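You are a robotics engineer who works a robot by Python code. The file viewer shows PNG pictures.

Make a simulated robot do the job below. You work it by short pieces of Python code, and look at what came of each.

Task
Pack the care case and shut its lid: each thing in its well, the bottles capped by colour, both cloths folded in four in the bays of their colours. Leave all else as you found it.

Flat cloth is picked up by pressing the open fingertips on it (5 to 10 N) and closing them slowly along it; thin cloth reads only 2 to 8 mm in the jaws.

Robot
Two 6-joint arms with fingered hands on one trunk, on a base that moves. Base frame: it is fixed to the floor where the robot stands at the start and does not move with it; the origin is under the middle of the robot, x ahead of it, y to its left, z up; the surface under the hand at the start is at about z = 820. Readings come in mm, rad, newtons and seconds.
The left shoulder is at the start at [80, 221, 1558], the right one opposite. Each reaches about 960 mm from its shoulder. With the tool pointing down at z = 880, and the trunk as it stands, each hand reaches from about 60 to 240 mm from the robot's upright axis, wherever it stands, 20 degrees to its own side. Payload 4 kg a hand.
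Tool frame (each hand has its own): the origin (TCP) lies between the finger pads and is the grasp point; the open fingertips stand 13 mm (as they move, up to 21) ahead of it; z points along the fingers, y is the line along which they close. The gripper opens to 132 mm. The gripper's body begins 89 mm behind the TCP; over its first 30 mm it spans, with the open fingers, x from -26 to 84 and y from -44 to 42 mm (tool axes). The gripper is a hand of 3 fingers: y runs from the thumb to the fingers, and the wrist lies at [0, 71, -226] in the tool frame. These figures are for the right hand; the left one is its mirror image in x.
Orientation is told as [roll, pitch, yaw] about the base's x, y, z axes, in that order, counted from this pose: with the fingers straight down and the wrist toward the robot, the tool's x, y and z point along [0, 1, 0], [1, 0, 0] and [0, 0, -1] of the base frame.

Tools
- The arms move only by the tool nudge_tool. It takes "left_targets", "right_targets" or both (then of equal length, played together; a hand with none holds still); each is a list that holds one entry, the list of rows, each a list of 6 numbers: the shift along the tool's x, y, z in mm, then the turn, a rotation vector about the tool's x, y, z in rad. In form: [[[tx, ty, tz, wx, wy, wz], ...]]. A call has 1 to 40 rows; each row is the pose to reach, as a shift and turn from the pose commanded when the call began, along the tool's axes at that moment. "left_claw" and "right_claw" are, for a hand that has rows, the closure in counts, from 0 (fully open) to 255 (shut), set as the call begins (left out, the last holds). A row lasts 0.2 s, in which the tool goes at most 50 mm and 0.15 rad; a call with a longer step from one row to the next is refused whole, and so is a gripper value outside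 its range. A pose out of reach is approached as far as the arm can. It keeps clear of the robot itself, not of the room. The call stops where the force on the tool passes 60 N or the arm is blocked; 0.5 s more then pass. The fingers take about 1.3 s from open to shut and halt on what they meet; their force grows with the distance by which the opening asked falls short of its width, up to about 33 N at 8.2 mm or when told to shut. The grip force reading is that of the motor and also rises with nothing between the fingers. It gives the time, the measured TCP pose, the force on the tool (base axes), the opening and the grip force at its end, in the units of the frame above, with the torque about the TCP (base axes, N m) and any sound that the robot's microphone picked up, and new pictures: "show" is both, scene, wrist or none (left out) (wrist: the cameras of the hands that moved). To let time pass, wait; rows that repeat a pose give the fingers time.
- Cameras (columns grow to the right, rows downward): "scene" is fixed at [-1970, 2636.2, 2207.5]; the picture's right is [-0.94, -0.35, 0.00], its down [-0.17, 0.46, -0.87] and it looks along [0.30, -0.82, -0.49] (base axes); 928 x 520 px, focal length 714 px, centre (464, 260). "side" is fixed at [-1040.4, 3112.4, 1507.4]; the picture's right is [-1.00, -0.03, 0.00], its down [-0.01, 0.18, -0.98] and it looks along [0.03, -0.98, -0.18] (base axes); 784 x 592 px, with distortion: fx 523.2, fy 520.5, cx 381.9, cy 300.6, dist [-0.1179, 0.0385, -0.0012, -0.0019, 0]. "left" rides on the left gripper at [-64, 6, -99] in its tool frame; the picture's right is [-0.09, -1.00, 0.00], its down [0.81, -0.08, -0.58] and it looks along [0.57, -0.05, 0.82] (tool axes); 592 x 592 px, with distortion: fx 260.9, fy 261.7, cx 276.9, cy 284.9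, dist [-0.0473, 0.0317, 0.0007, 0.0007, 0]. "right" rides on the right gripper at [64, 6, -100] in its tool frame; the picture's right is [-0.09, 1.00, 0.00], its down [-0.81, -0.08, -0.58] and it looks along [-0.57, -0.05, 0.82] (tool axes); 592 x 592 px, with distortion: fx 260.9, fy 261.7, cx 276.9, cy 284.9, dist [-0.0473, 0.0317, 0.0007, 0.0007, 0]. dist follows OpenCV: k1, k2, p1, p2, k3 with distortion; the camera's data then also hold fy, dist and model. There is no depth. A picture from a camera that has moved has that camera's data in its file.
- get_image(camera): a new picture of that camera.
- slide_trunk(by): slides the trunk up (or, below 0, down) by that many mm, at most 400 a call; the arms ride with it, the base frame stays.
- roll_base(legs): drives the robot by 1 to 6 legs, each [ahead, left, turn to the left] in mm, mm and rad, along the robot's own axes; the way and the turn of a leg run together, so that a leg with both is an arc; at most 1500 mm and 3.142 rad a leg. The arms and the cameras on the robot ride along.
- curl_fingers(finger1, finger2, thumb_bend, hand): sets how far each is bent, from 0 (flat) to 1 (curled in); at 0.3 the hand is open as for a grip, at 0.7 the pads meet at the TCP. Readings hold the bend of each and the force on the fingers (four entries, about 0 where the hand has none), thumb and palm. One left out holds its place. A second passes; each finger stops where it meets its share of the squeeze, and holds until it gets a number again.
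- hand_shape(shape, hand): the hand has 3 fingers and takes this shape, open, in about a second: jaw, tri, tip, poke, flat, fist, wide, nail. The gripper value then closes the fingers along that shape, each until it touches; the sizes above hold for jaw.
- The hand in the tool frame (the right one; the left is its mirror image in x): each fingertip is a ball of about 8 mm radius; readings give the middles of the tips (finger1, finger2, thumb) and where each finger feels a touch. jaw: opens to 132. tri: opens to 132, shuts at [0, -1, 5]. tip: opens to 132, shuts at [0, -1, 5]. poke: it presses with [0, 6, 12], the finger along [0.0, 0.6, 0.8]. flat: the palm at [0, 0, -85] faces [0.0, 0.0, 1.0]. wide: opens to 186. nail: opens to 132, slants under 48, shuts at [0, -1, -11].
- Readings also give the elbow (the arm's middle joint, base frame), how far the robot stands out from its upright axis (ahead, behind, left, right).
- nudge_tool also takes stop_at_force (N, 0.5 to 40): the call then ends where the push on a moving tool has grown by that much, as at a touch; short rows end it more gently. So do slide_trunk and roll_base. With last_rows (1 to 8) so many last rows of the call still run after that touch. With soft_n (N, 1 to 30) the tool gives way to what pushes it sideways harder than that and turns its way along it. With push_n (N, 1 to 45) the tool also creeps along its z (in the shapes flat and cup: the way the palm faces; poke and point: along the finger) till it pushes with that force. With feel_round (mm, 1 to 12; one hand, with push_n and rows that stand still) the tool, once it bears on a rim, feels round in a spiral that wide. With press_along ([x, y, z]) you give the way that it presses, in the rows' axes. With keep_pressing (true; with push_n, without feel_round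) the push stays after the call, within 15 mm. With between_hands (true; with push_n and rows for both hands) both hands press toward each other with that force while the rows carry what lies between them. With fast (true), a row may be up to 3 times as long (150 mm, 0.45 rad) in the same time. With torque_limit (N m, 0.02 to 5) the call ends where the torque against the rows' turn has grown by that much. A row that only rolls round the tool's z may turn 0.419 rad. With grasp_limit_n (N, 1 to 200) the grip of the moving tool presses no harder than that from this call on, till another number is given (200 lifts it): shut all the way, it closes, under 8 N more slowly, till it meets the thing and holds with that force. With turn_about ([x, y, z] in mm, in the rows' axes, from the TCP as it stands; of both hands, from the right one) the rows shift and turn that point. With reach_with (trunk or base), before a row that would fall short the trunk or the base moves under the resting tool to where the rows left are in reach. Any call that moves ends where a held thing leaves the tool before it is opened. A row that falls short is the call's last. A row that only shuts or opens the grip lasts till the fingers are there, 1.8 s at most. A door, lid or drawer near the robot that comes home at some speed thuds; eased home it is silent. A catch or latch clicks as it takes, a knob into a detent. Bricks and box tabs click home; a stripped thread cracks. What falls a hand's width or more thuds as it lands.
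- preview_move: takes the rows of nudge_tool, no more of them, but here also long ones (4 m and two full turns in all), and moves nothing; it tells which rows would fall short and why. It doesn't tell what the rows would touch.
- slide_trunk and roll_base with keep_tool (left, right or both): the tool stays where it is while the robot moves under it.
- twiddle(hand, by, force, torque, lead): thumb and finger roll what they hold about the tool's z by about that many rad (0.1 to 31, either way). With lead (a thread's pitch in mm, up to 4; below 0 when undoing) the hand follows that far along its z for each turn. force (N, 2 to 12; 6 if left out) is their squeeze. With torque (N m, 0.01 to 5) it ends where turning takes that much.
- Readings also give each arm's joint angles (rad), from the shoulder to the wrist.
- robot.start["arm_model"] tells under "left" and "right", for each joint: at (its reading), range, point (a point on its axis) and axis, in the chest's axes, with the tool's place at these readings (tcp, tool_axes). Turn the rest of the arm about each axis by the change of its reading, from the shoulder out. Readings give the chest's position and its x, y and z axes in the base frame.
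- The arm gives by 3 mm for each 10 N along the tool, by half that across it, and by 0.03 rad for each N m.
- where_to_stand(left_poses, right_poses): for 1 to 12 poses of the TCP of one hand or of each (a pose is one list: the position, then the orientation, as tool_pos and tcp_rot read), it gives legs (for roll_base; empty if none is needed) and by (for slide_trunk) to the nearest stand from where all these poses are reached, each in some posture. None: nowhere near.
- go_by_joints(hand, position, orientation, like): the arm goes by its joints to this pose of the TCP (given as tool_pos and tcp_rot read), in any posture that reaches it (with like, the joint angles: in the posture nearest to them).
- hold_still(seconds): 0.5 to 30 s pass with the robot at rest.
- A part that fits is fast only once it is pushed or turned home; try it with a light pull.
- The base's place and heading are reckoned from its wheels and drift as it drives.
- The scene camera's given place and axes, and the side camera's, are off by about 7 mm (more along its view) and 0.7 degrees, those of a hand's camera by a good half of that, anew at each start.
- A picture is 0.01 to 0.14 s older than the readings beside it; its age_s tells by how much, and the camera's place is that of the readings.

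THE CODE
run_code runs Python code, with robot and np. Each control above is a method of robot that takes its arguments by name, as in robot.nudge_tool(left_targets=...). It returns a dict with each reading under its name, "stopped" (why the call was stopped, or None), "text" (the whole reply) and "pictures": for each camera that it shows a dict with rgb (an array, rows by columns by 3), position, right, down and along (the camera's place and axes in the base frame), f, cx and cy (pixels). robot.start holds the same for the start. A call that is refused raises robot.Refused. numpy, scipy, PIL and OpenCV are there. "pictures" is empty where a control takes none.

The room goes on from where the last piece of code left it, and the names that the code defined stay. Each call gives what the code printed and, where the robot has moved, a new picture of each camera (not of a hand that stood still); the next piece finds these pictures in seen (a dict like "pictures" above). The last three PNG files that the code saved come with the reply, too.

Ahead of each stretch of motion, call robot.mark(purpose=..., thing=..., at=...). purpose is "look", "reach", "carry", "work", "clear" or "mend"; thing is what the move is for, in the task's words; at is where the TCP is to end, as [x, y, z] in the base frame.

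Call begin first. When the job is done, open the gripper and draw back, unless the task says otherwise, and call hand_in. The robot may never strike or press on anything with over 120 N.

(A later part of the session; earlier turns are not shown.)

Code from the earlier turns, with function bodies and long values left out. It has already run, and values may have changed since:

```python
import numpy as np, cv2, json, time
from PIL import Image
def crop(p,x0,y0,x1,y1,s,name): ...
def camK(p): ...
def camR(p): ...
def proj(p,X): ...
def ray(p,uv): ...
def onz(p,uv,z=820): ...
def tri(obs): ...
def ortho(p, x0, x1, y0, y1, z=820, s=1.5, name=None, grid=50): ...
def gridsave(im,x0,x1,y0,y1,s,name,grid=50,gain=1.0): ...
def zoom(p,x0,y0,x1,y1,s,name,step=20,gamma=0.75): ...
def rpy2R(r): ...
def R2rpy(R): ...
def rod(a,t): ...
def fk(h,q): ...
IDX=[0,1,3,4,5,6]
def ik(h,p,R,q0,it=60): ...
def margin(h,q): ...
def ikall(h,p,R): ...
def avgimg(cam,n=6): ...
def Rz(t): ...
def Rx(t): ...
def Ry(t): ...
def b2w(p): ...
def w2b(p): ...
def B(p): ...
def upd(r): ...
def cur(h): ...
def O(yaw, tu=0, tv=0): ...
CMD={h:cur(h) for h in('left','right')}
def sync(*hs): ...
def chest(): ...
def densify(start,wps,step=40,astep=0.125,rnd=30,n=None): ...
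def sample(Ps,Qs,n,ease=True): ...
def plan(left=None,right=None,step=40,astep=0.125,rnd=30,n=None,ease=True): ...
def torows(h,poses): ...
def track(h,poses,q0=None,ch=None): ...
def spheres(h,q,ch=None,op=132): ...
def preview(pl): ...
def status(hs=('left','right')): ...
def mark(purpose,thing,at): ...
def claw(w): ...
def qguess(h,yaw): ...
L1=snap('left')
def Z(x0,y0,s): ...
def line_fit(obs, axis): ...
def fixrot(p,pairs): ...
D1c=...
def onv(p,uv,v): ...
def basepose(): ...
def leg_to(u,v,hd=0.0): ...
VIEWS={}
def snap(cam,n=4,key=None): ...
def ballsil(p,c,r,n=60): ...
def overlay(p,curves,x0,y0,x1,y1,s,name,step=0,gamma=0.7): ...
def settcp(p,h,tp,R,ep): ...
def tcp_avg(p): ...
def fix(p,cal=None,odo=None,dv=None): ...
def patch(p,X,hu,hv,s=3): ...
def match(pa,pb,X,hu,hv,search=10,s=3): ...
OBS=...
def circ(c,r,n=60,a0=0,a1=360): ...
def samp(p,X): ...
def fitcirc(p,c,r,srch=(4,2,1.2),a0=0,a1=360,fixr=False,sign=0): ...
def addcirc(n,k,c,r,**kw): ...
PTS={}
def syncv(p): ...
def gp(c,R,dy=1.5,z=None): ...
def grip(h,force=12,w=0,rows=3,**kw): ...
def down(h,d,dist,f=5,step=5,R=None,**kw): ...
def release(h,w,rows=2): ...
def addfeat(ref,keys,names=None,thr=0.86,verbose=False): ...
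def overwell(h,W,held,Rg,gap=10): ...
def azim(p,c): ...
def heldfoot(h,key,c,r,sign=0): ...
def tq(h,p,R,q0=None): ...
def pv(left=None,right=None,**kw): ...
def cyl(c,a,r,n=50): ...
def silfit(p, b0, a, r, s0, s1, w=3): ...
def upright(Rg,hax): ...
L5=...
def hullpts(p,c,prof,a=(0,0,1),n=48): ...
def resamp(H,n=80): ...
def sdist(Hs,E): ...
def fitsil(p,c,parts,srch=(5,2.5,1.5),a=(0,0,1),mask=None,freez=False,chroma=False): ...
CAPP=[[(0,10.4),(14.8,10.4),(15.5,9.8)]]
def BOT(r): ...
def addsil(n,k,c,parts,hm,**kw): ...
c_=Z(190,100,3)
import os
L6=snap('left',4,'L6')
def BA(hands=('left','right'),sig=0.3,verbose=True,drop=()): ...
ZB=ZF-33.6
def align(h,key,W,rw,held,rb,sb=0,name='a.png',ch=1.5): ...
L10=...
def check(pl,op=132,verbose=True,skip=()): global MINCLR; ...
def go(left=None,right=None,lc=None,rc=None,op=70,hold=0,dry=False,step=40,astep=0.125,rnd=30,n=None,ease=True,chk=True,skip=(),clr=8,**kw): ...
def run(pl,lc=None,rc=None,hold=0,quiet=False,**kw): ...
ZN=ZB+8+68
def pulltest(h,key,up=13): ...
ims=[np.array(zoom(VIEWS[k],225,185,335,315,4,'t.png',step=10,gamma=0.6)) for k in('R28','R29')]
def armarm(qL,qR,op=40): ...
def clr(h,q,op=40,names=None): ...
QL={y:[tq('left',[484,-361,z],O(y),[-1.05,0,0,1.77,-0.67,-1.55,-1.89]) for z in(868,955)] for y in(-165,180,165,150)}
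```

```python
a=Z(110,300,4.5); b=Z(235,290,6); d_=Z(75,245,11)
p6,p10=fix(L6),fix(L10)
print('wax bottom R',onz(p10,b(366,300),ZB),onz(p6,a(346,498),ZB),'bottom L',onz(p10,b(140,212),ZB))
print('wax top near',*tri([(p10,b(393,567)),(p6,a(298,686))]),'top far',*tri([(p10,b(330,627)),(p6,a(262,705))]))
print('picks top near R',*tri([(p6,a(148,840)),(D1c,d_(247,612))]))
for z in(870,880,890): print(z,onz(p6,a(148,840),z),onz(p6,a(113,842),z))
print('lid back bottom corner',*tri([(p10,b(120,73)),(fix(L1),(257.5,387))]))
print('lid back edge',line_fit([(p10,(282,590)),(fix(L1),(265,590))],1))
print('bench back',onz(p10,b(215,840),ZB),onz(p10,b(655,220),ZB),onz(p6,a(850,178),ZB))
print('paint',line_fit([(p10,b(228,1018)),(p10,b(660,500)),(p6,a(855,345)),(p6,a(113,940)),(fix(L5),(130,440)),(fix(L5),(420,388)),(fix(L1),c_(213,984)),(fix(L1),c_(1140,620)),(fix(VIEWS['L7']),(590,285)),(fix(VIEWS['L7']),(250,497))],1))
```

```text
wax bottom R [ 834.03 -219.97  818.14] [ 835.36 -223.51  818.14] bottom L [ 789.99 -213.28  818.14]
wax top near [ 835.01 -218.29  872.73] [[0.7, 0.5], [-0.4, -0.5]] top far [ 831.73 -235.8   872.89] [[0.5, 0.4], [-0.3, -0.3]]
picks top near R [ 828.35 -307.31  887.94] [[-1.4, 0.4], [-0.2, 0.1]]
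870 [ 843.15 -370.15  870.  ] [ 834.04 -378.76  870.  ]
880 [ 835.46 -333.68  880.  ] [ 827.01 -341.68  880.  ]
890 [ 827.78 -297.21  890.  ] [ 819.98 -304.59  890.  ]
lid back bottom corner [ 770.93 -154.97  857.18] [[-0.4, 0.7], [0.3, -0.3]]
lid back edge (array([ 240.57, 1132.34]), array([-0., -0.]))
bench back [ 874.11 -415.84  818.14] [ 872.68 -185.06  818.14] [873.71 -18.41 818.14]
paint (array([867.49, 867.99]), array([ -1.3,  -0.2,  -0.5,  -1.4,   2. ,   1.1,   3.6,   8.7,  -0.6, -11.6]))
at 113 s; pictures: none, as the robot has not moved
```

```python
OBS['backwall']=([876,-2000,0],[2000,2000,3000])
syncv(L10); sync('right'); t,R=CMD['right']; gb=np.array([765.0,-89.7,ZB]); Rg=O(-165); g=gp(gb,Rg,1.6,860)
mark('clear','the red cap',[560,-468,935])
go(right=[(t+[0,0,48],R),([560,-468,938],O(-140))],op=36)
mark('reach','the lube bottle',g)
go(left=[(g+[0,0,36],Rg),(g,Rg)],lc=claw(34),step=20,rnd=10,chk=False)
grip('left',12,rows=4)
held=heldfoot('left','L11',gb+[0,0,1.5],10.5)
p=fix(VIEWS['L11']); t,R=p['tcpc']; cb=t+R@held-[0,0,1.5]; held=R.T@(cb-t)
nt,rr,e=fitcirc(p,cb+[0,0,67.5],5.7,srch=(2,1)); print('neck top',nt-cb,rr,e)
overlay(p,[np.vstack([H,H[:1]]) for H in [hullpts(p,cb,pr) for pr in BOT(10.5)]]+[proj(p,circ(nt,rr))],220,205,330,355,5,'a.png')
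```

```text
right 9 rows; ikerr 0.000 margin 0.16 dq 0.15 qend [ 0.42 -0.19  2.04  0.62 -1.52  2.1 ] {'rightwall': (27, 'wrist', 8), 'case': (40, 'fing', 0)}
right pos [ 560.9 -468.1  936.9] rpy [  -0.2   -0.2 -140.1] F [-0.3 -0.3  0.1] M [-0.02  0.01 -0.01] w 35.3 gf 0.1 dcmd [ 0.9 -0.1 -1.1]
left pos [767.3 -88.5 860.7] rpy [  -0.2    0.  -165.2] F [ 0.1 -0.7  0.1] M [ 0.03  0.02 -0.01] w 32.8 gf 0.0 dcmd [0.8 0.8 0.7]
left pos [767.2 -88.4 860.6] rpy [  -0.2    0.  -165.2] F [0.6 0.5 0.3] M [0.   0.01 0.03] w 12.4 gf 11.3 dcmd [0.7 0.9 0.6]
tips [[-11.6, 12.7, 5.3], [11.5, 13.5, 5.2], [0.1, -15.0, 3.8]] [4.5, 5.5, 0.0, 0.1, 9.9, 0.0]
foot [767.62 -91.21 819.64] 0.08 held [ 2.37  0.16 41.2 ]
neck top [-1.36 -0.76 67.5 ] 5.705601181454209 0.1866851370272689
at 120 s; pictures: scene, right, left, side, a.png
```

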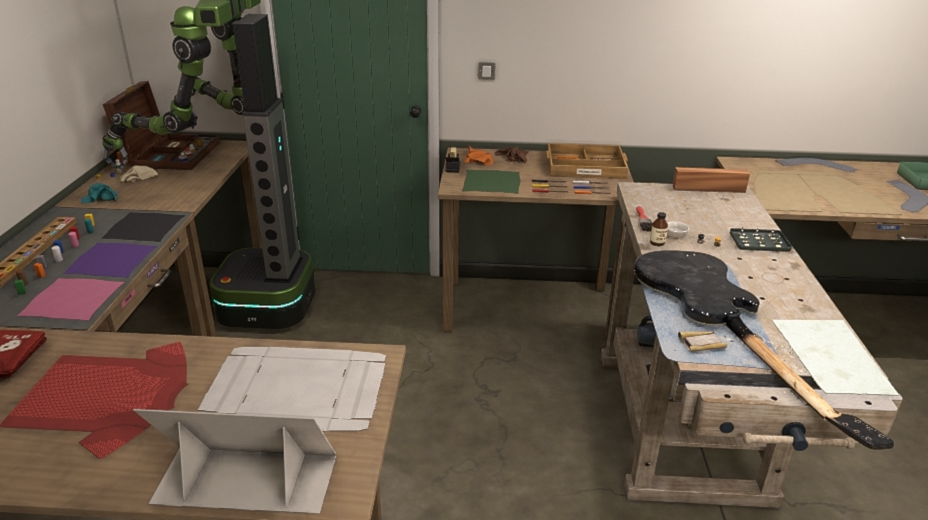

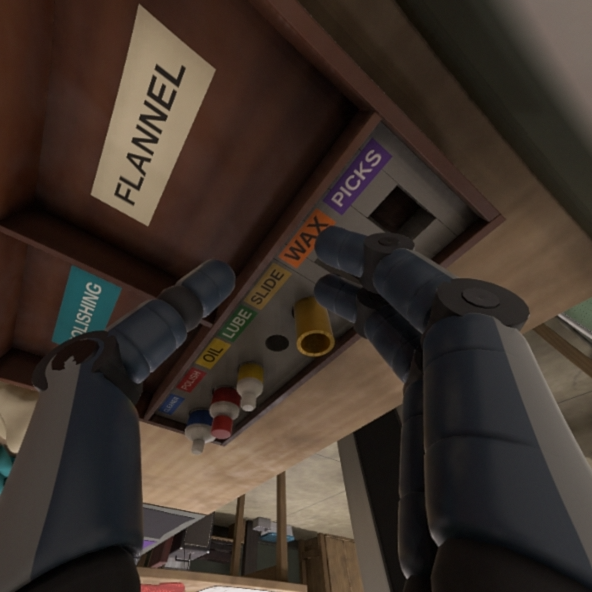

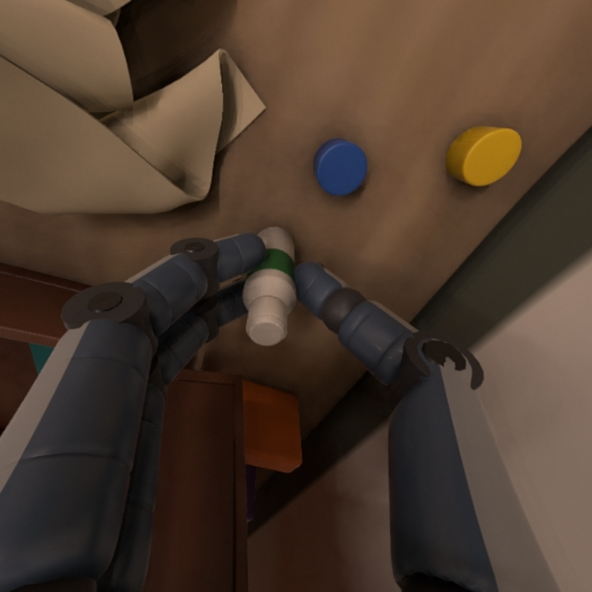

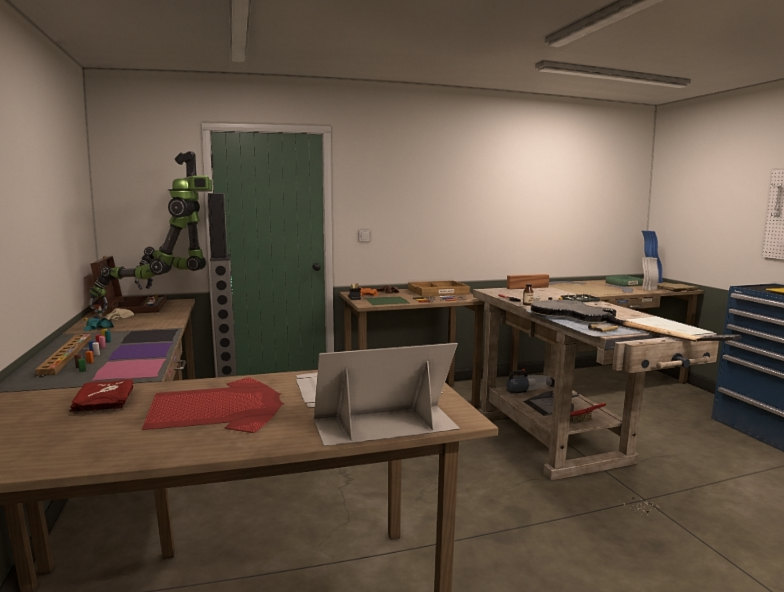

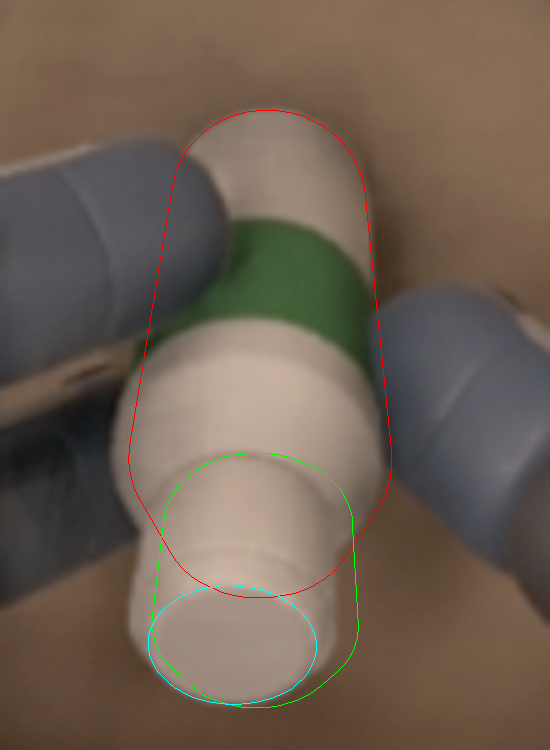

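```python
t,R=CMD['left']; hax=R.T@(nt-cb); hax/=np.linalg.norm(hax)
W=PTS['w_green']; Rg=upright(O(152),hax); tgt=overwell('left',W,held,Rg,11)
mark('carry','the lube bottle',tgt)
r=go(left=[(t+[-3,8,70],R),([640,-85,960],O(-178)),([560,-260,962],O(160)),(tgt+[10,6,54],Rg),(tgt,Rg)],op=26,clr=5)
if r and not r['stopped']: d,zb=align('left','L12',W,11.5,held,10.5,-1)
```

```text
left 17 rows; ikerr 0.000 margin 0.29 dq 0.14 qend [-1.08  0.13  1.6  -0.38 -1.18 -2.5 ] {'case': (29, 'fing', 16), 'lid1': (22, 'body', 0), 'lid2': (11, 'wrist', 0), 'lid3': (14, 'wrist', 0)}
 arm-arm (28, 'wrist', 'fore', 16)
left pos [ 486.  -359.6  906.4] rpy [  0.5  -1.1 152.2] F [ 1.1 -0.2 -0.6] M [-0.04  0.   -0.04] w 12.4 gf 12.1 dcmd [ 0.3 -0.6  1. ]
well [ 483.19 -361.76  851.62] 0.01 (model [ 483.6  -360.7   851.62] ) foot [ 483.77 -361.25  865.45] 0.0 (expected [ 483.39 -361.59  865.45] ) delta [-0.58 -0.51]
at 125 s; pictures: scene, left, side, a.png
```

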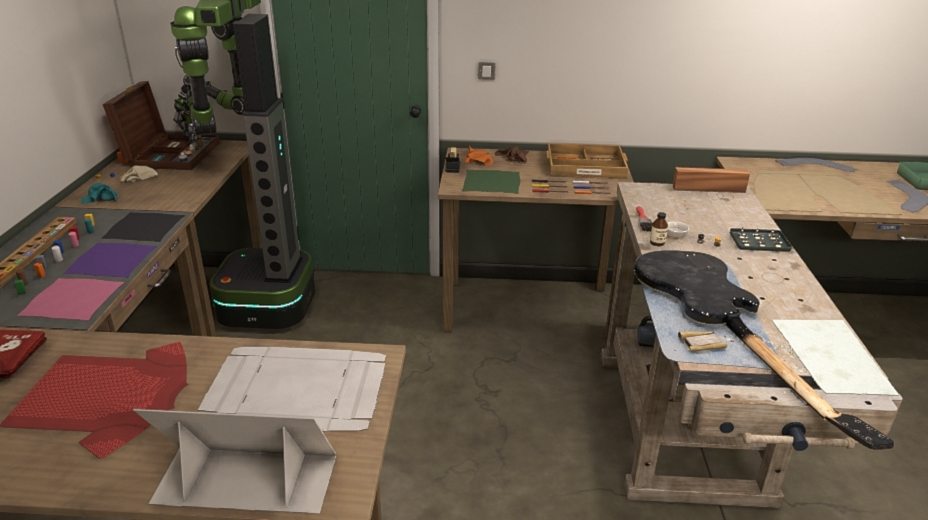

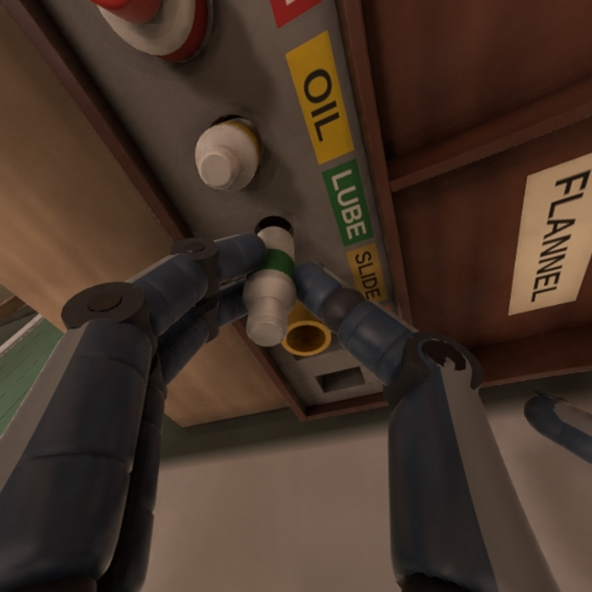

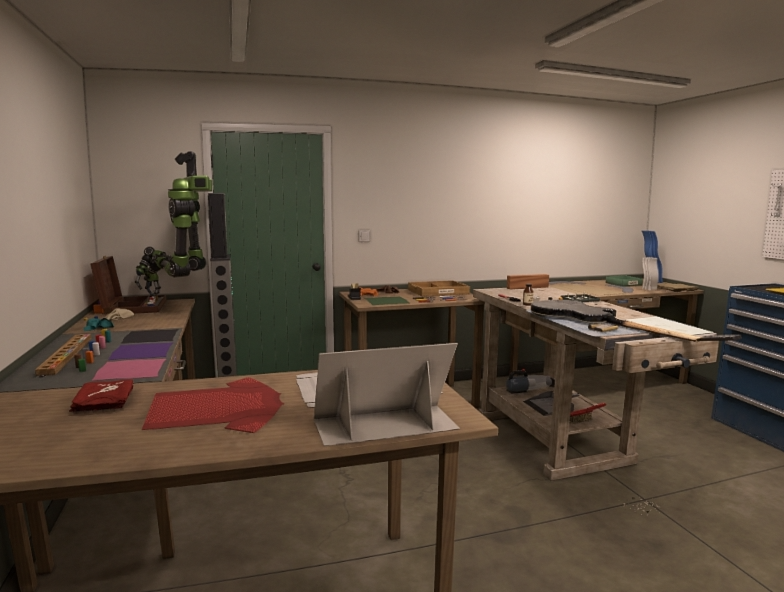

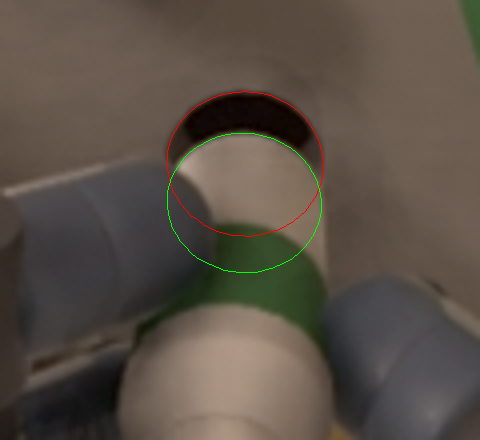

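```python
mark('carry','the lube bottle',CMD['left'][0]+d-[0,0,38])
r=down('left',d,zb-(ZB+8)+3,f=4,step=4.5)
z=cur('left')[0][2]-held[2]; print('foot z',z-ZB)
if z-ZB<14:
    mark('clear','the lube bottle',CMD['left'][0]+[0,0,60]); release('left',30)
    t,R=CMD['left']; bcp=np.r_[PTS['bluecap'][:2],ZB]; Rg=O(-150)
    mark('reach','the blue cap',bcp+[0,0,58])
    go(left=[(t+[0,0,66],R),([570,-240,945],O(168)),([700,-50,935],O(-160)),(bcp+[-4,0,95],Rg),(bcp+[0,0,58],Rg)],op=32)
    L13=snap('left',4,'L13'); p=fix(L13); print(fitsil(p,bcp,CAPP,chroma=True)); print(fitsil(p,np.r_[PTS['yelcap'][:2],ZB],CAPP,chroma=True))
```

```text
left pos [ 485.6 -360.3  866.5] rpy [  0.3  -1.  152.2] F [-0.4 -1.9  2.7] M [0.01 0.01 0.01] w 12.4 gf 12.4 dcmd [ 0.7 -0.1  0.7]
foot z 5.65636040266611
left 17 rows; ikerr 0.000 margin 0.45 dq 0.16 qend [-0.26  0.36  1.2  -0.53 -1.09 -2.23] {'bench': (44, 'fing', 16), 'case': (11, 'fing', 0), 'lid1': (31, 'fing', 9), 'lid2': (24, 'wrist', 16), 'lid3': (26, 'wrist', 16)}
 arm-arm (29, 'wrist', 'fore', 0)
left pos [779.9 -40.8 876. ] rpy [  -0.1    0.1 -150.3] F [-0.5  0.1 -0.7] M [-0.04  0.    0.  ] w 30.1 gf 0.1 dcmd [ 0.7  1.2 -0.1]
(array([780.16, -42.92, 818.14]), 0.2, 0.3)
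(array([835.81, -18.04, 818.14]), 0.19, -0.44)
at 133 s; pictures: scene, left, side
```

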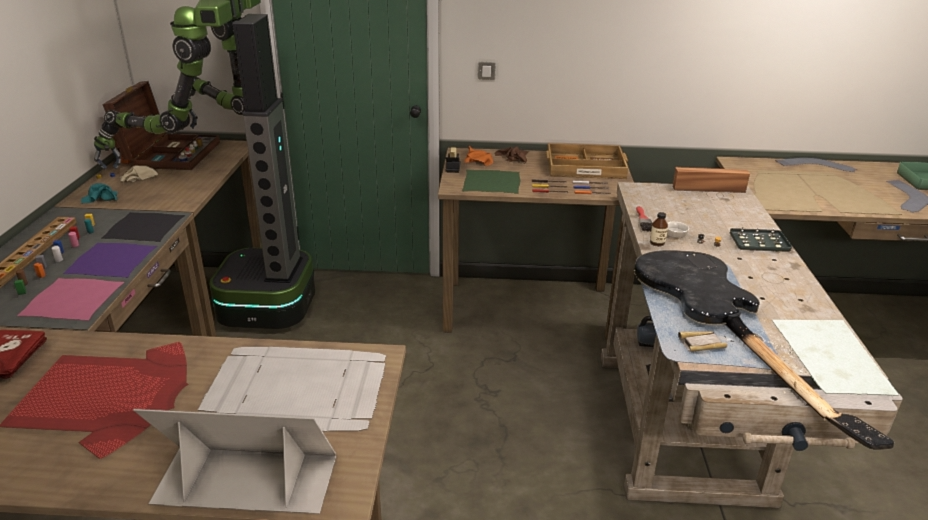

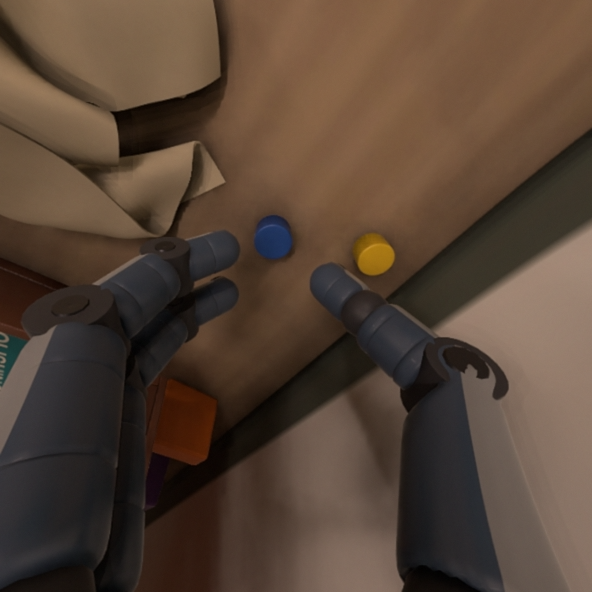

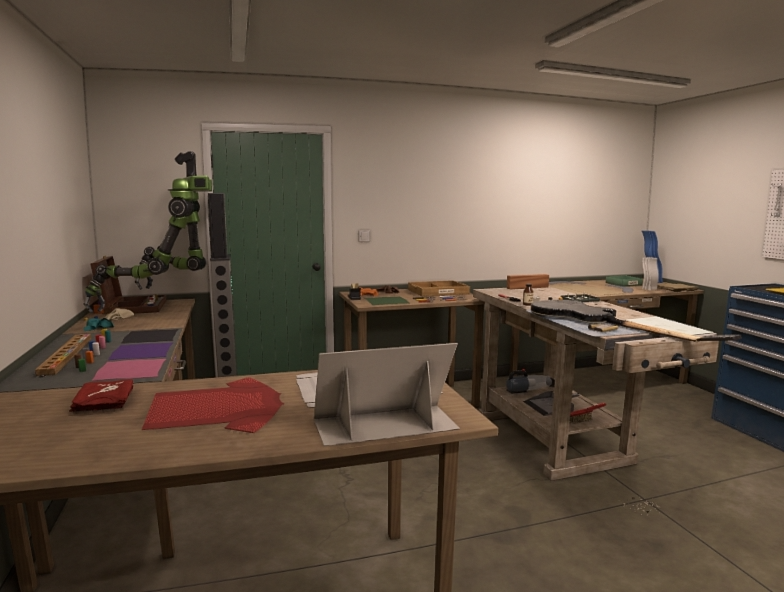

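```python
def pickcap(h,c,Rg,key,name,w=30,xo=0,z0=838):
    t,R=CMD[h]; g=gp(c,Rg,2.3,z0)-np.r_[Rg[:2,0],0]*xo
    mark('reach',name,[g[0],g[1],z0-5])
    poses=[(t+(g-t)*f,Rg) for f in(0.35,0.7,0.9,1)]+[(g-[0,0,k],Rg) for k in(2,4,6,8,10)]
    run({h:poses},**{('lc' if h=='left' else 'rc'):claw(w)},stop_at_force=2.5)
    grip(h,15,rows=4)
    q=snap(h,4,key); p=fix(q); t,R=p['tcpc']; syncv(q)
    c0=t+R@np.array([xo,1.8,0]); c0[2]=ZB+15.5
    ct,rr,e=fitcirc(p,c0,10.1,srch=(2.5,1)); az=azim(p,ct)
    print('top',ct,rr,e,'tool',R.T@(ct-t))
    u,v=proj(p,ct)[0].astype(int); overlay(p,[proj(p,circ(ct,rr)),proj(p,circ([ct[0],ct[1],ZB],10.4))],u-50,v-55,u+50,v+35,6,'a.png',gamma=0.55)
    return R.T@(ct-t)
syncv(L13)
heldcap=pickcap('left',np.array([780.2,-42.9,ZB]),O(-150),'L14','the blue cap',xo=1.5)
```

```text
STOPPED: stopped in row 9 (left hand): the force on the tool changed by as much as was asked
left pos [781.8 -39.5 835.4] rpy [  -0.1    0.1 -149.8] F [-0.3 -0.  -0.3] M [-0.03  0.01  0.02] w 30.2 gf 0.0 dcmd [0. 0. 0.]
left pos [782.6 -40.2 833.1] rpy [  -0.1    0.2 -149.8] F [ 0.7  0.3 -0.8] M [ 0.03 -0.03  0.  ] w 13.4 gf 14.7 dcmd [ 0.7 -0.6 -2.3]
tips [[-11.7, 12.8, 4.5], [12.1, 13.3, 4.5], [1.0, -14.3, 3.5]] [8.1, 8.6, 0.0, 0.0, 14.0, 0.1]
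top [779.91 -42.08 833.64] 10.339246638223443 0.20510367560283793 tool [0.57 2.26 0.6 ]
at 138 s; pictures: scene, left, side, a.png
```

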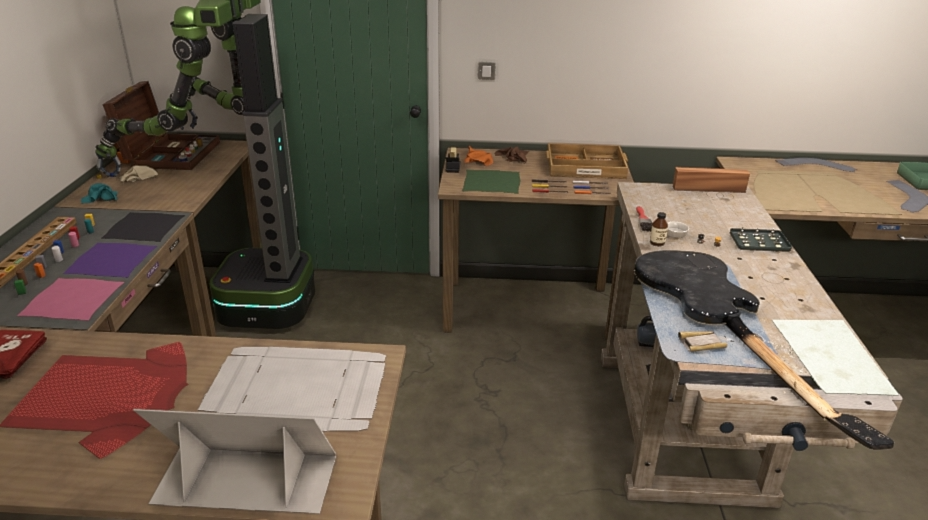

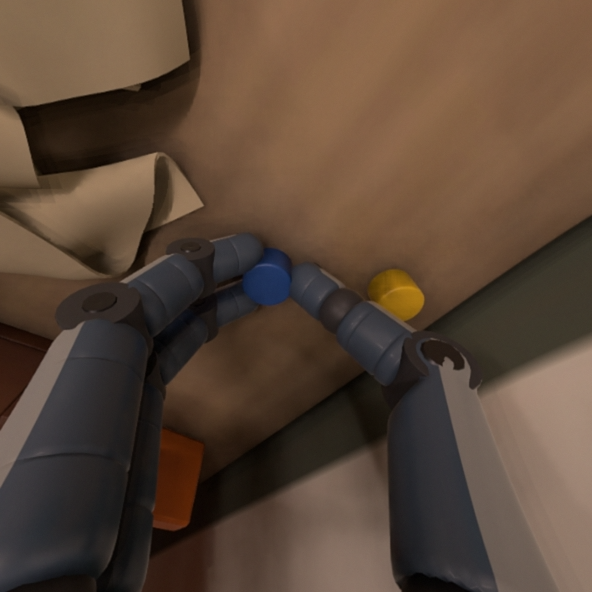

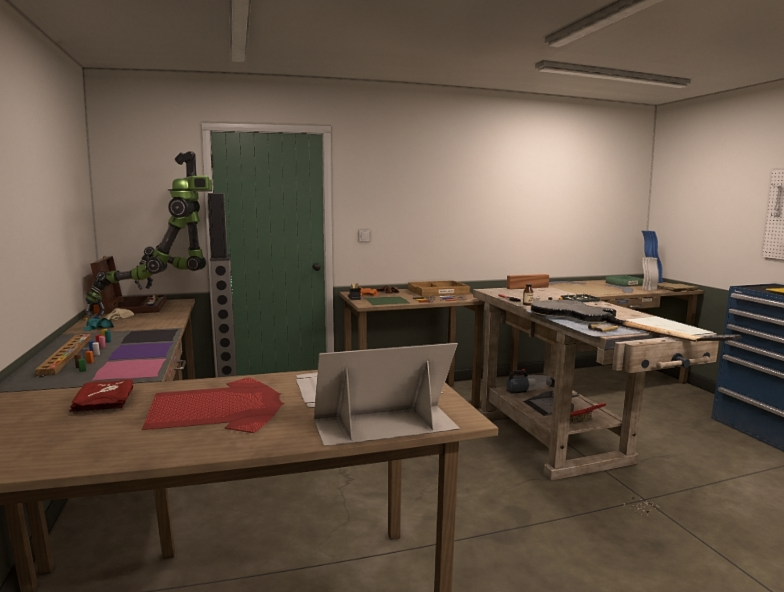

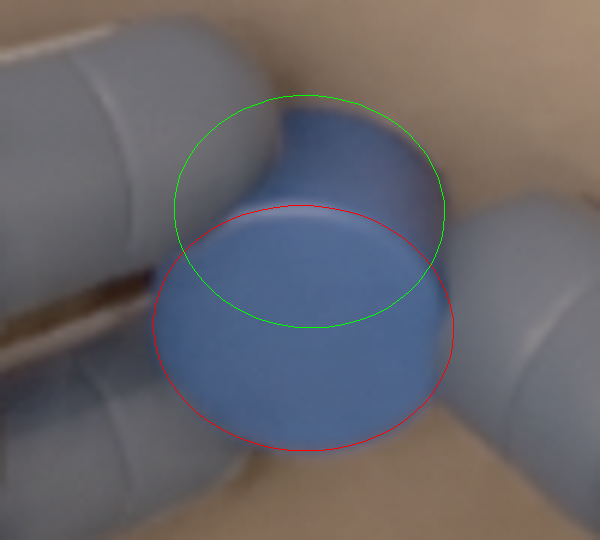

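```python
def hovercap(h,key,W,rb,heldcap,capbot,lo=-130,hi=130):
    q=snap(h,4,key); p=fix(q); t,R=p['tcpc']; c=t+R@heldcap; az=azim(p,W); syncv(q)
    s1,_,e1=fitcirc(p,W-[0,0,20],rb,a0=az-100,a1=az+100,srch=(2,1),fixr=True)
    print('shoulder fit',(s1-W)[:2],round(e1,2),'cap bottom - neck',t+R@capbot-W)
    u,v=proj(p,c)[0].astype(int)
    overlay(p,[proj(p,circ(c,10.3)),proj(p,circ(t+R@capbot,10.4)),proj(p,circ(W,5.7)),proj(p,circ(W-[0,0,12.5],7.2)),proj(p,circ(W-[0,0,20],rb))],u-55,v-100,u+55,v+30,6.5,'a.png',gamma=0.55)
    return t+R@capbot,R
capax=np.array([0,0.045,-1.]); capax/=np.linalg.norm(capax); capbot=heldcap-capax*15.5
t,R=CMD['left']; W=np.r_[PTS['w_blue'][:2],ZN]; Rg=upright(O(-165),capax); tgt=W+[0,0,22]-Rg@capbot
mark('carry','the blue cap',tgt)
r=go(left=[(t+[-3,0,75],R),([640,-85,945],O(-158)),(tgt+[10,6,12],Rg),(tgt,Rg)],op=24)
if r and not r['stopped']: cbm,R=hovercap('left','L15',W,19,heldcap,capbot)
```

```text
left 13 rows; ikerr 0.000 margin 0.43 dq 0.14 qend [-0.92 -0.12  1.97 -0.6  -1.57 -2.04] {'bench': (23, 'fing', 0), 'lid2': (21, 'wrist', 0), 'lid3': (26, 'wrist', 0)}
left pos [ 485.4 -195.3  934.8] rpy [   0.2   -3.  -164.9] F [-0.2  0.1 -0.6] M [0.02 0.   0.04] w 13.9 gf 14.8 dcmd [0.4 0.8 2.7]
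shoulder fit [-0.87  2.18] 0.09 cap bottom - neck [ 0.4   0.83 24.91]
at 141 s; pictures: scene, left, side, a.png
```

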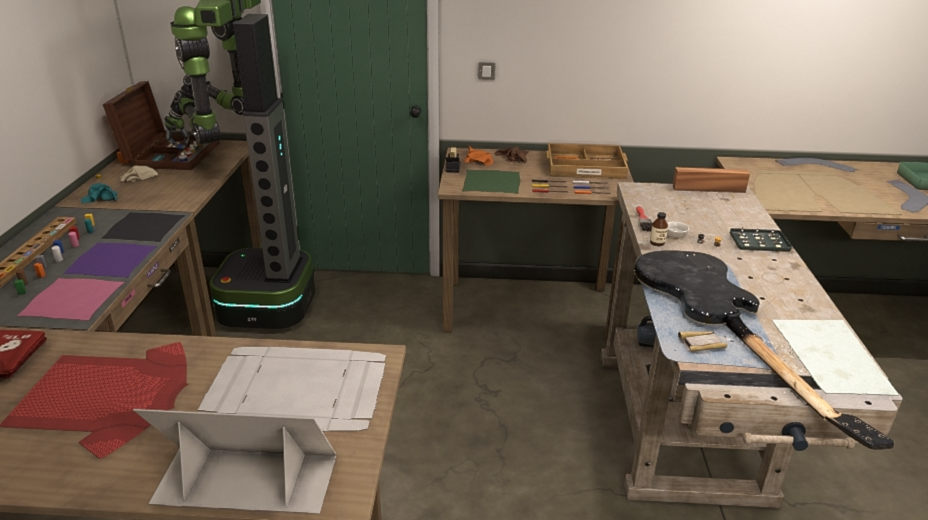

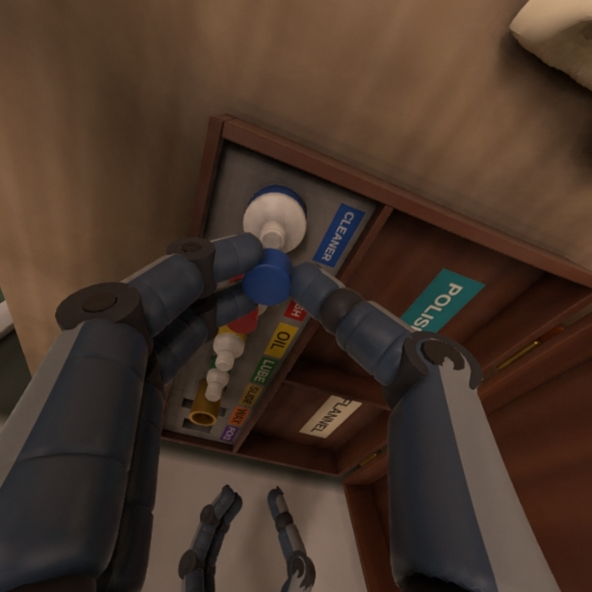

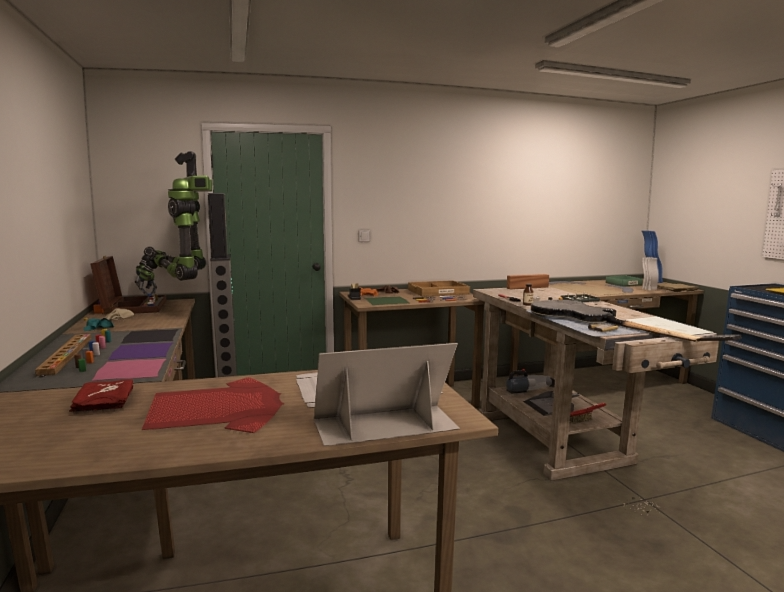

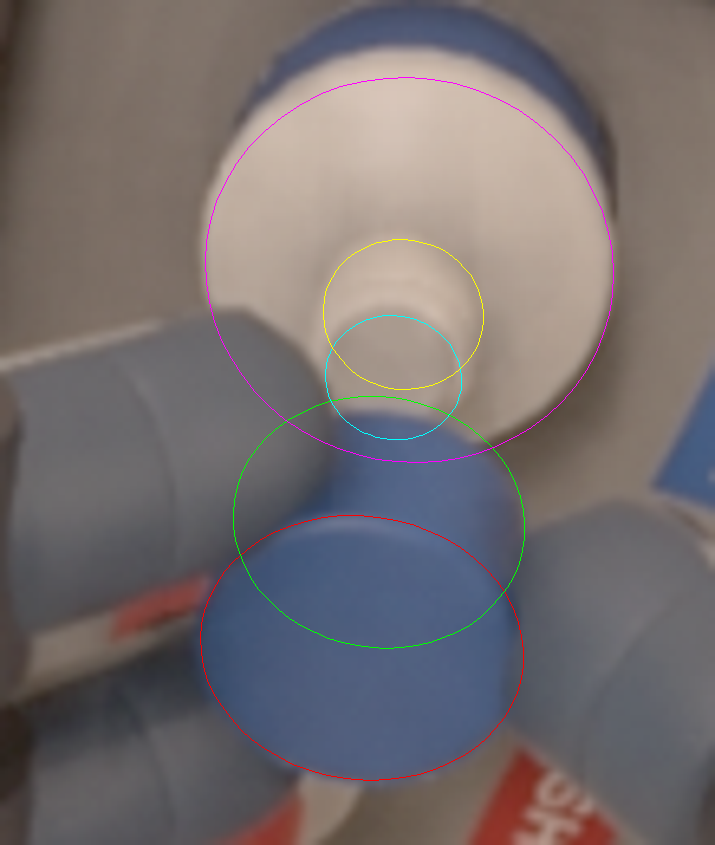

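```python
def capon(h,d,cbm,capbot,key,name):
    mark('work',name,CMD[h][0]+d-[0,0,cbm[2]-ZN+12])
    r=down(h,d,cbm[2]-ZN+15,f=3,step=2.8); t,R=cur(h); dep=ZN-(t+R@capbot)[2]; print('depth',dep)
    if dep<7.5: return False
    t,R=CMD[h]; r=run({h:[(t,R)]*7},push_n=20,press_along=[float(x) for x in R.T@np.array([0,0,-1.])],grasp_limit_n=22); sync(h)
    snap(h,3,key+'a')
    pulltest(h,key+'b',19)
    ims=[np.array(zoom(VIEWS[k],215,180,335,315,4,'t.png',step=10,gamma=0.6)) for k in(key+'a',key+'b')]; Image.fromarray(np.hstack(ims)).save('a.png'); os.remove('t.png')
    return True
ok=capon('left',np.array([-0.5,0.15,0]),cbm,capbot,'L16','the blue cap')
```

```text
STOPPED: stopped in row 15 (left hand): the force on the tool changed by as much as was asked
left pos [ 485.6 -195.8  897.3] rpy [   0.2   -3.  -164.8] F [ 0.  -0.2  1.4] M [-0.01 -0.01  0.03] w 14.3 gf 15.8 dcmd [0. 0. 0.]
depth 12.817293825097295
  > heard: snap
left pos [ 485.5 -195.   892.9] rpy [   0.4   -2.9 -165. ] F [-0.7  2.4 19.2] M [ 0.    0.08 -0.03] w 15.1 gf 22.7 dcmd [-0.2  0.8 -4.4]
left pos [ 485.4 -195.7  904.4] rpy [   0.2   -3.  -164.8] F [-0.6 -0.1 -0.1] M [-0.03  0.03  0.02] w 14.6 gf 22.2 dcmd [-0.  -0.7 -7.5]
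at 148 s; pictures: scene, left, side, a.png
```

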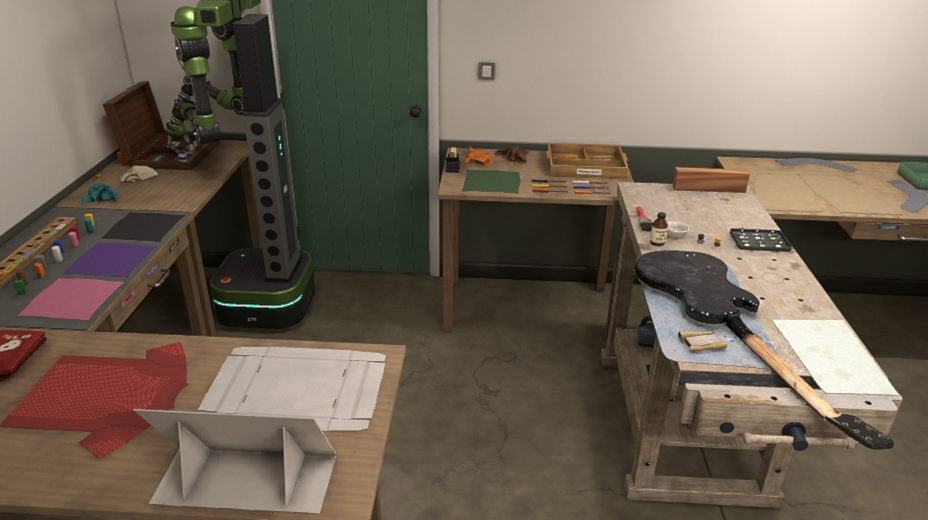

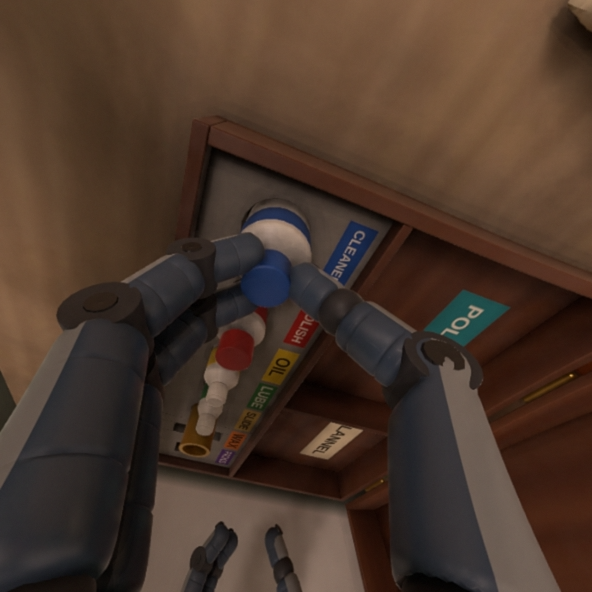

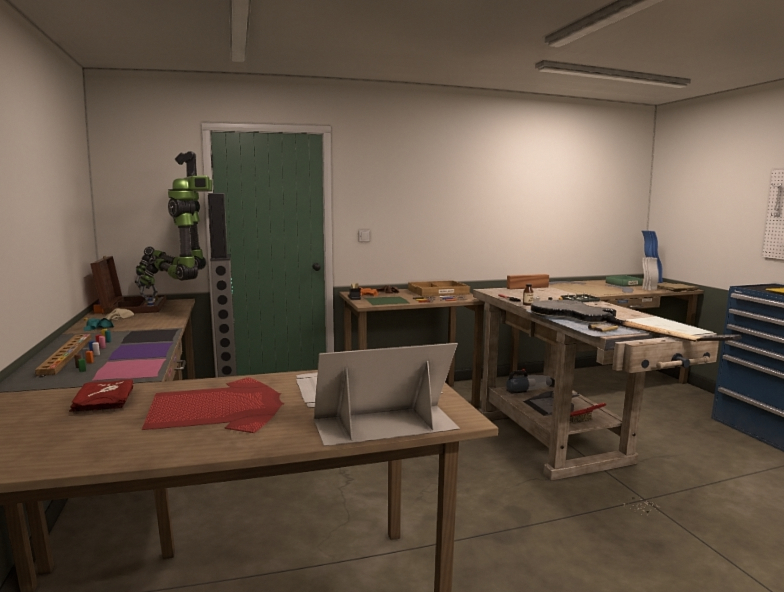

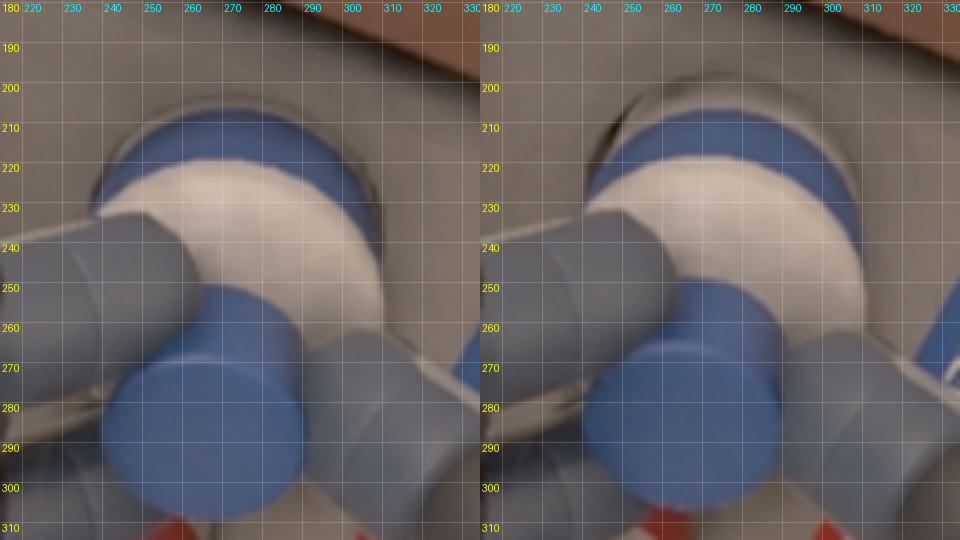

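```python
mark('clear','the blue cap',CMD['left'][0]+[0,0,45])
down('left',[0,0,0],10,f=3,step=2.5); release('left',32)
t,R=CMD['left']; ycp=np.array([835.3,-17.8,ZB]); Rg=O(-118,4)
mark('reach','the yellow cap',ycp+[-6,0,58])
go(left=[(t+[0,0,42],R),([700,-20,935],O(-135,3)),(ycp+[-14,3,95],Rg),(ycp+[-6,0,58],Rg)],op=32,clr=4)
L17=snap('left',4,'L17'); p=fix(L17); print(fitsil(p,ycp,CAPP,chroma=True))
```

```text
left pos [ 485.2 -195.6  895.5] rpy [   0.2   -3.  -164.8] F [0.  0.4 1.4] M [-0.    0.03  0.01] w 14.6 gf 21.7 dcmd [ 0.1 -0.2  1.1]
left 15 rows; ikerr 0.000 margin 0.44 dq 0.20 qend [-0.24  0.59  0.83 -0.73 -1.24 -1.62] {'bench': (42, 'fing', 14), 'backwall': (10, 'body', 14), 'case': (38, 'fing', 0), 'lid2': (18, 'wrist', 14), 'lid3': (16, 'wrist', 14)}
left pos [830.  -18.1 875.2] rpy [   3.7    2.2 -118. ] F [-0.3 -0.9 -0.3] M [ 0.04 -0.01  0.  ] w 32.2 gf 0.1 dcmd [ 0.7 -0.3 -0.9]
(array([834.85, -16.83, 818.14]), 0.23, -0.32)
at 154 s; pictures: scene, left, side
```

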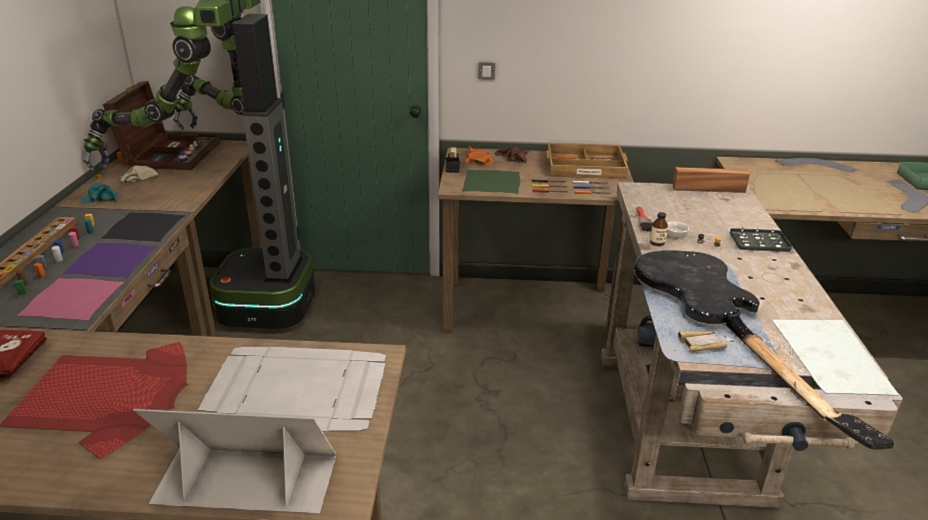

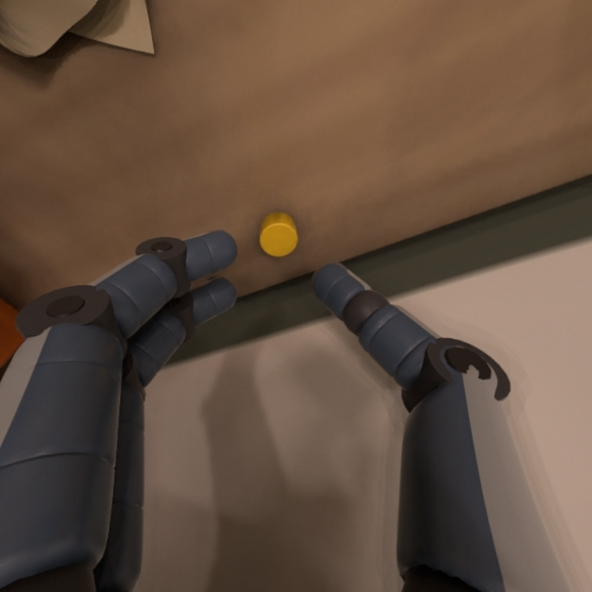

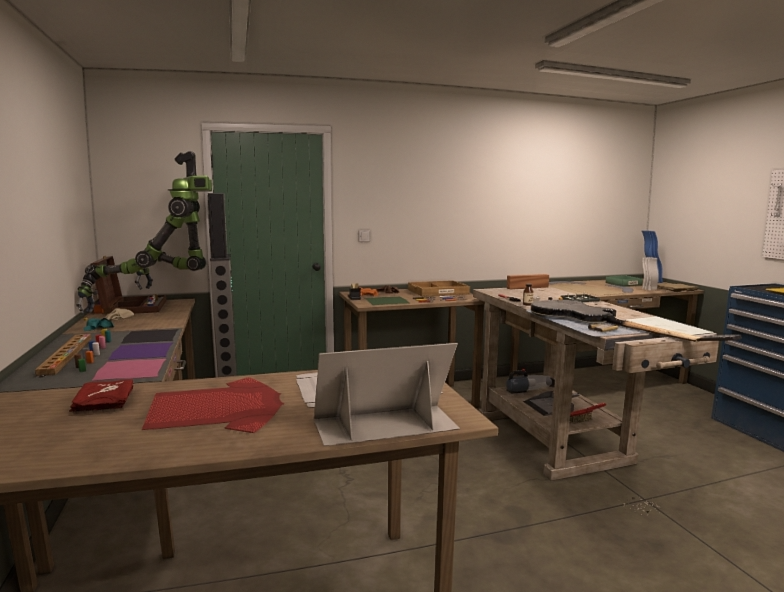

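```python
syncv(L17); Rg=O(-118)@Ry(np.radians(3))@Rx(np.radians(-1))
heldcap=pickcap('left',np.array([834.9,-17.0,ZB]),Rg,'L18','the yellow cap',xo=1.2)
```

```text
STOPPED: stopped in row 9 (left hand): the force on the tool changed by as much as was asked
left pos [835.5 -13.7 835.1] rpy [   3.    -1.  -118.1] F [0.2 0.  0.9] M [ 0.01 -0.04  0.01] w 30.2 gf 0.0 dcmd [0. 0. 0.]
left pos [835.5 -15.1 836.2] rpy [   2.9   -1.2 -118.1] F [-0.3  0.6  1.3] M [-0.01  0.01  0.03] w 11.3 gf 15.0 dcmd [-0.  -1.4  1.1]
tips [[-12.6, 14.1, 6.1], [11.6, 12.6, 4.5], [0.2, -13.5, 3.3]] [10.4, 8.5, 0.0, 0.0, 15.3, 0.0]
top [834.81 -18.   833.64] 10.638560102163536 0.21668743901809173 tool [0.9  2.79 2.54]
at 158 s; pictures: scene, left, side, a.png
```

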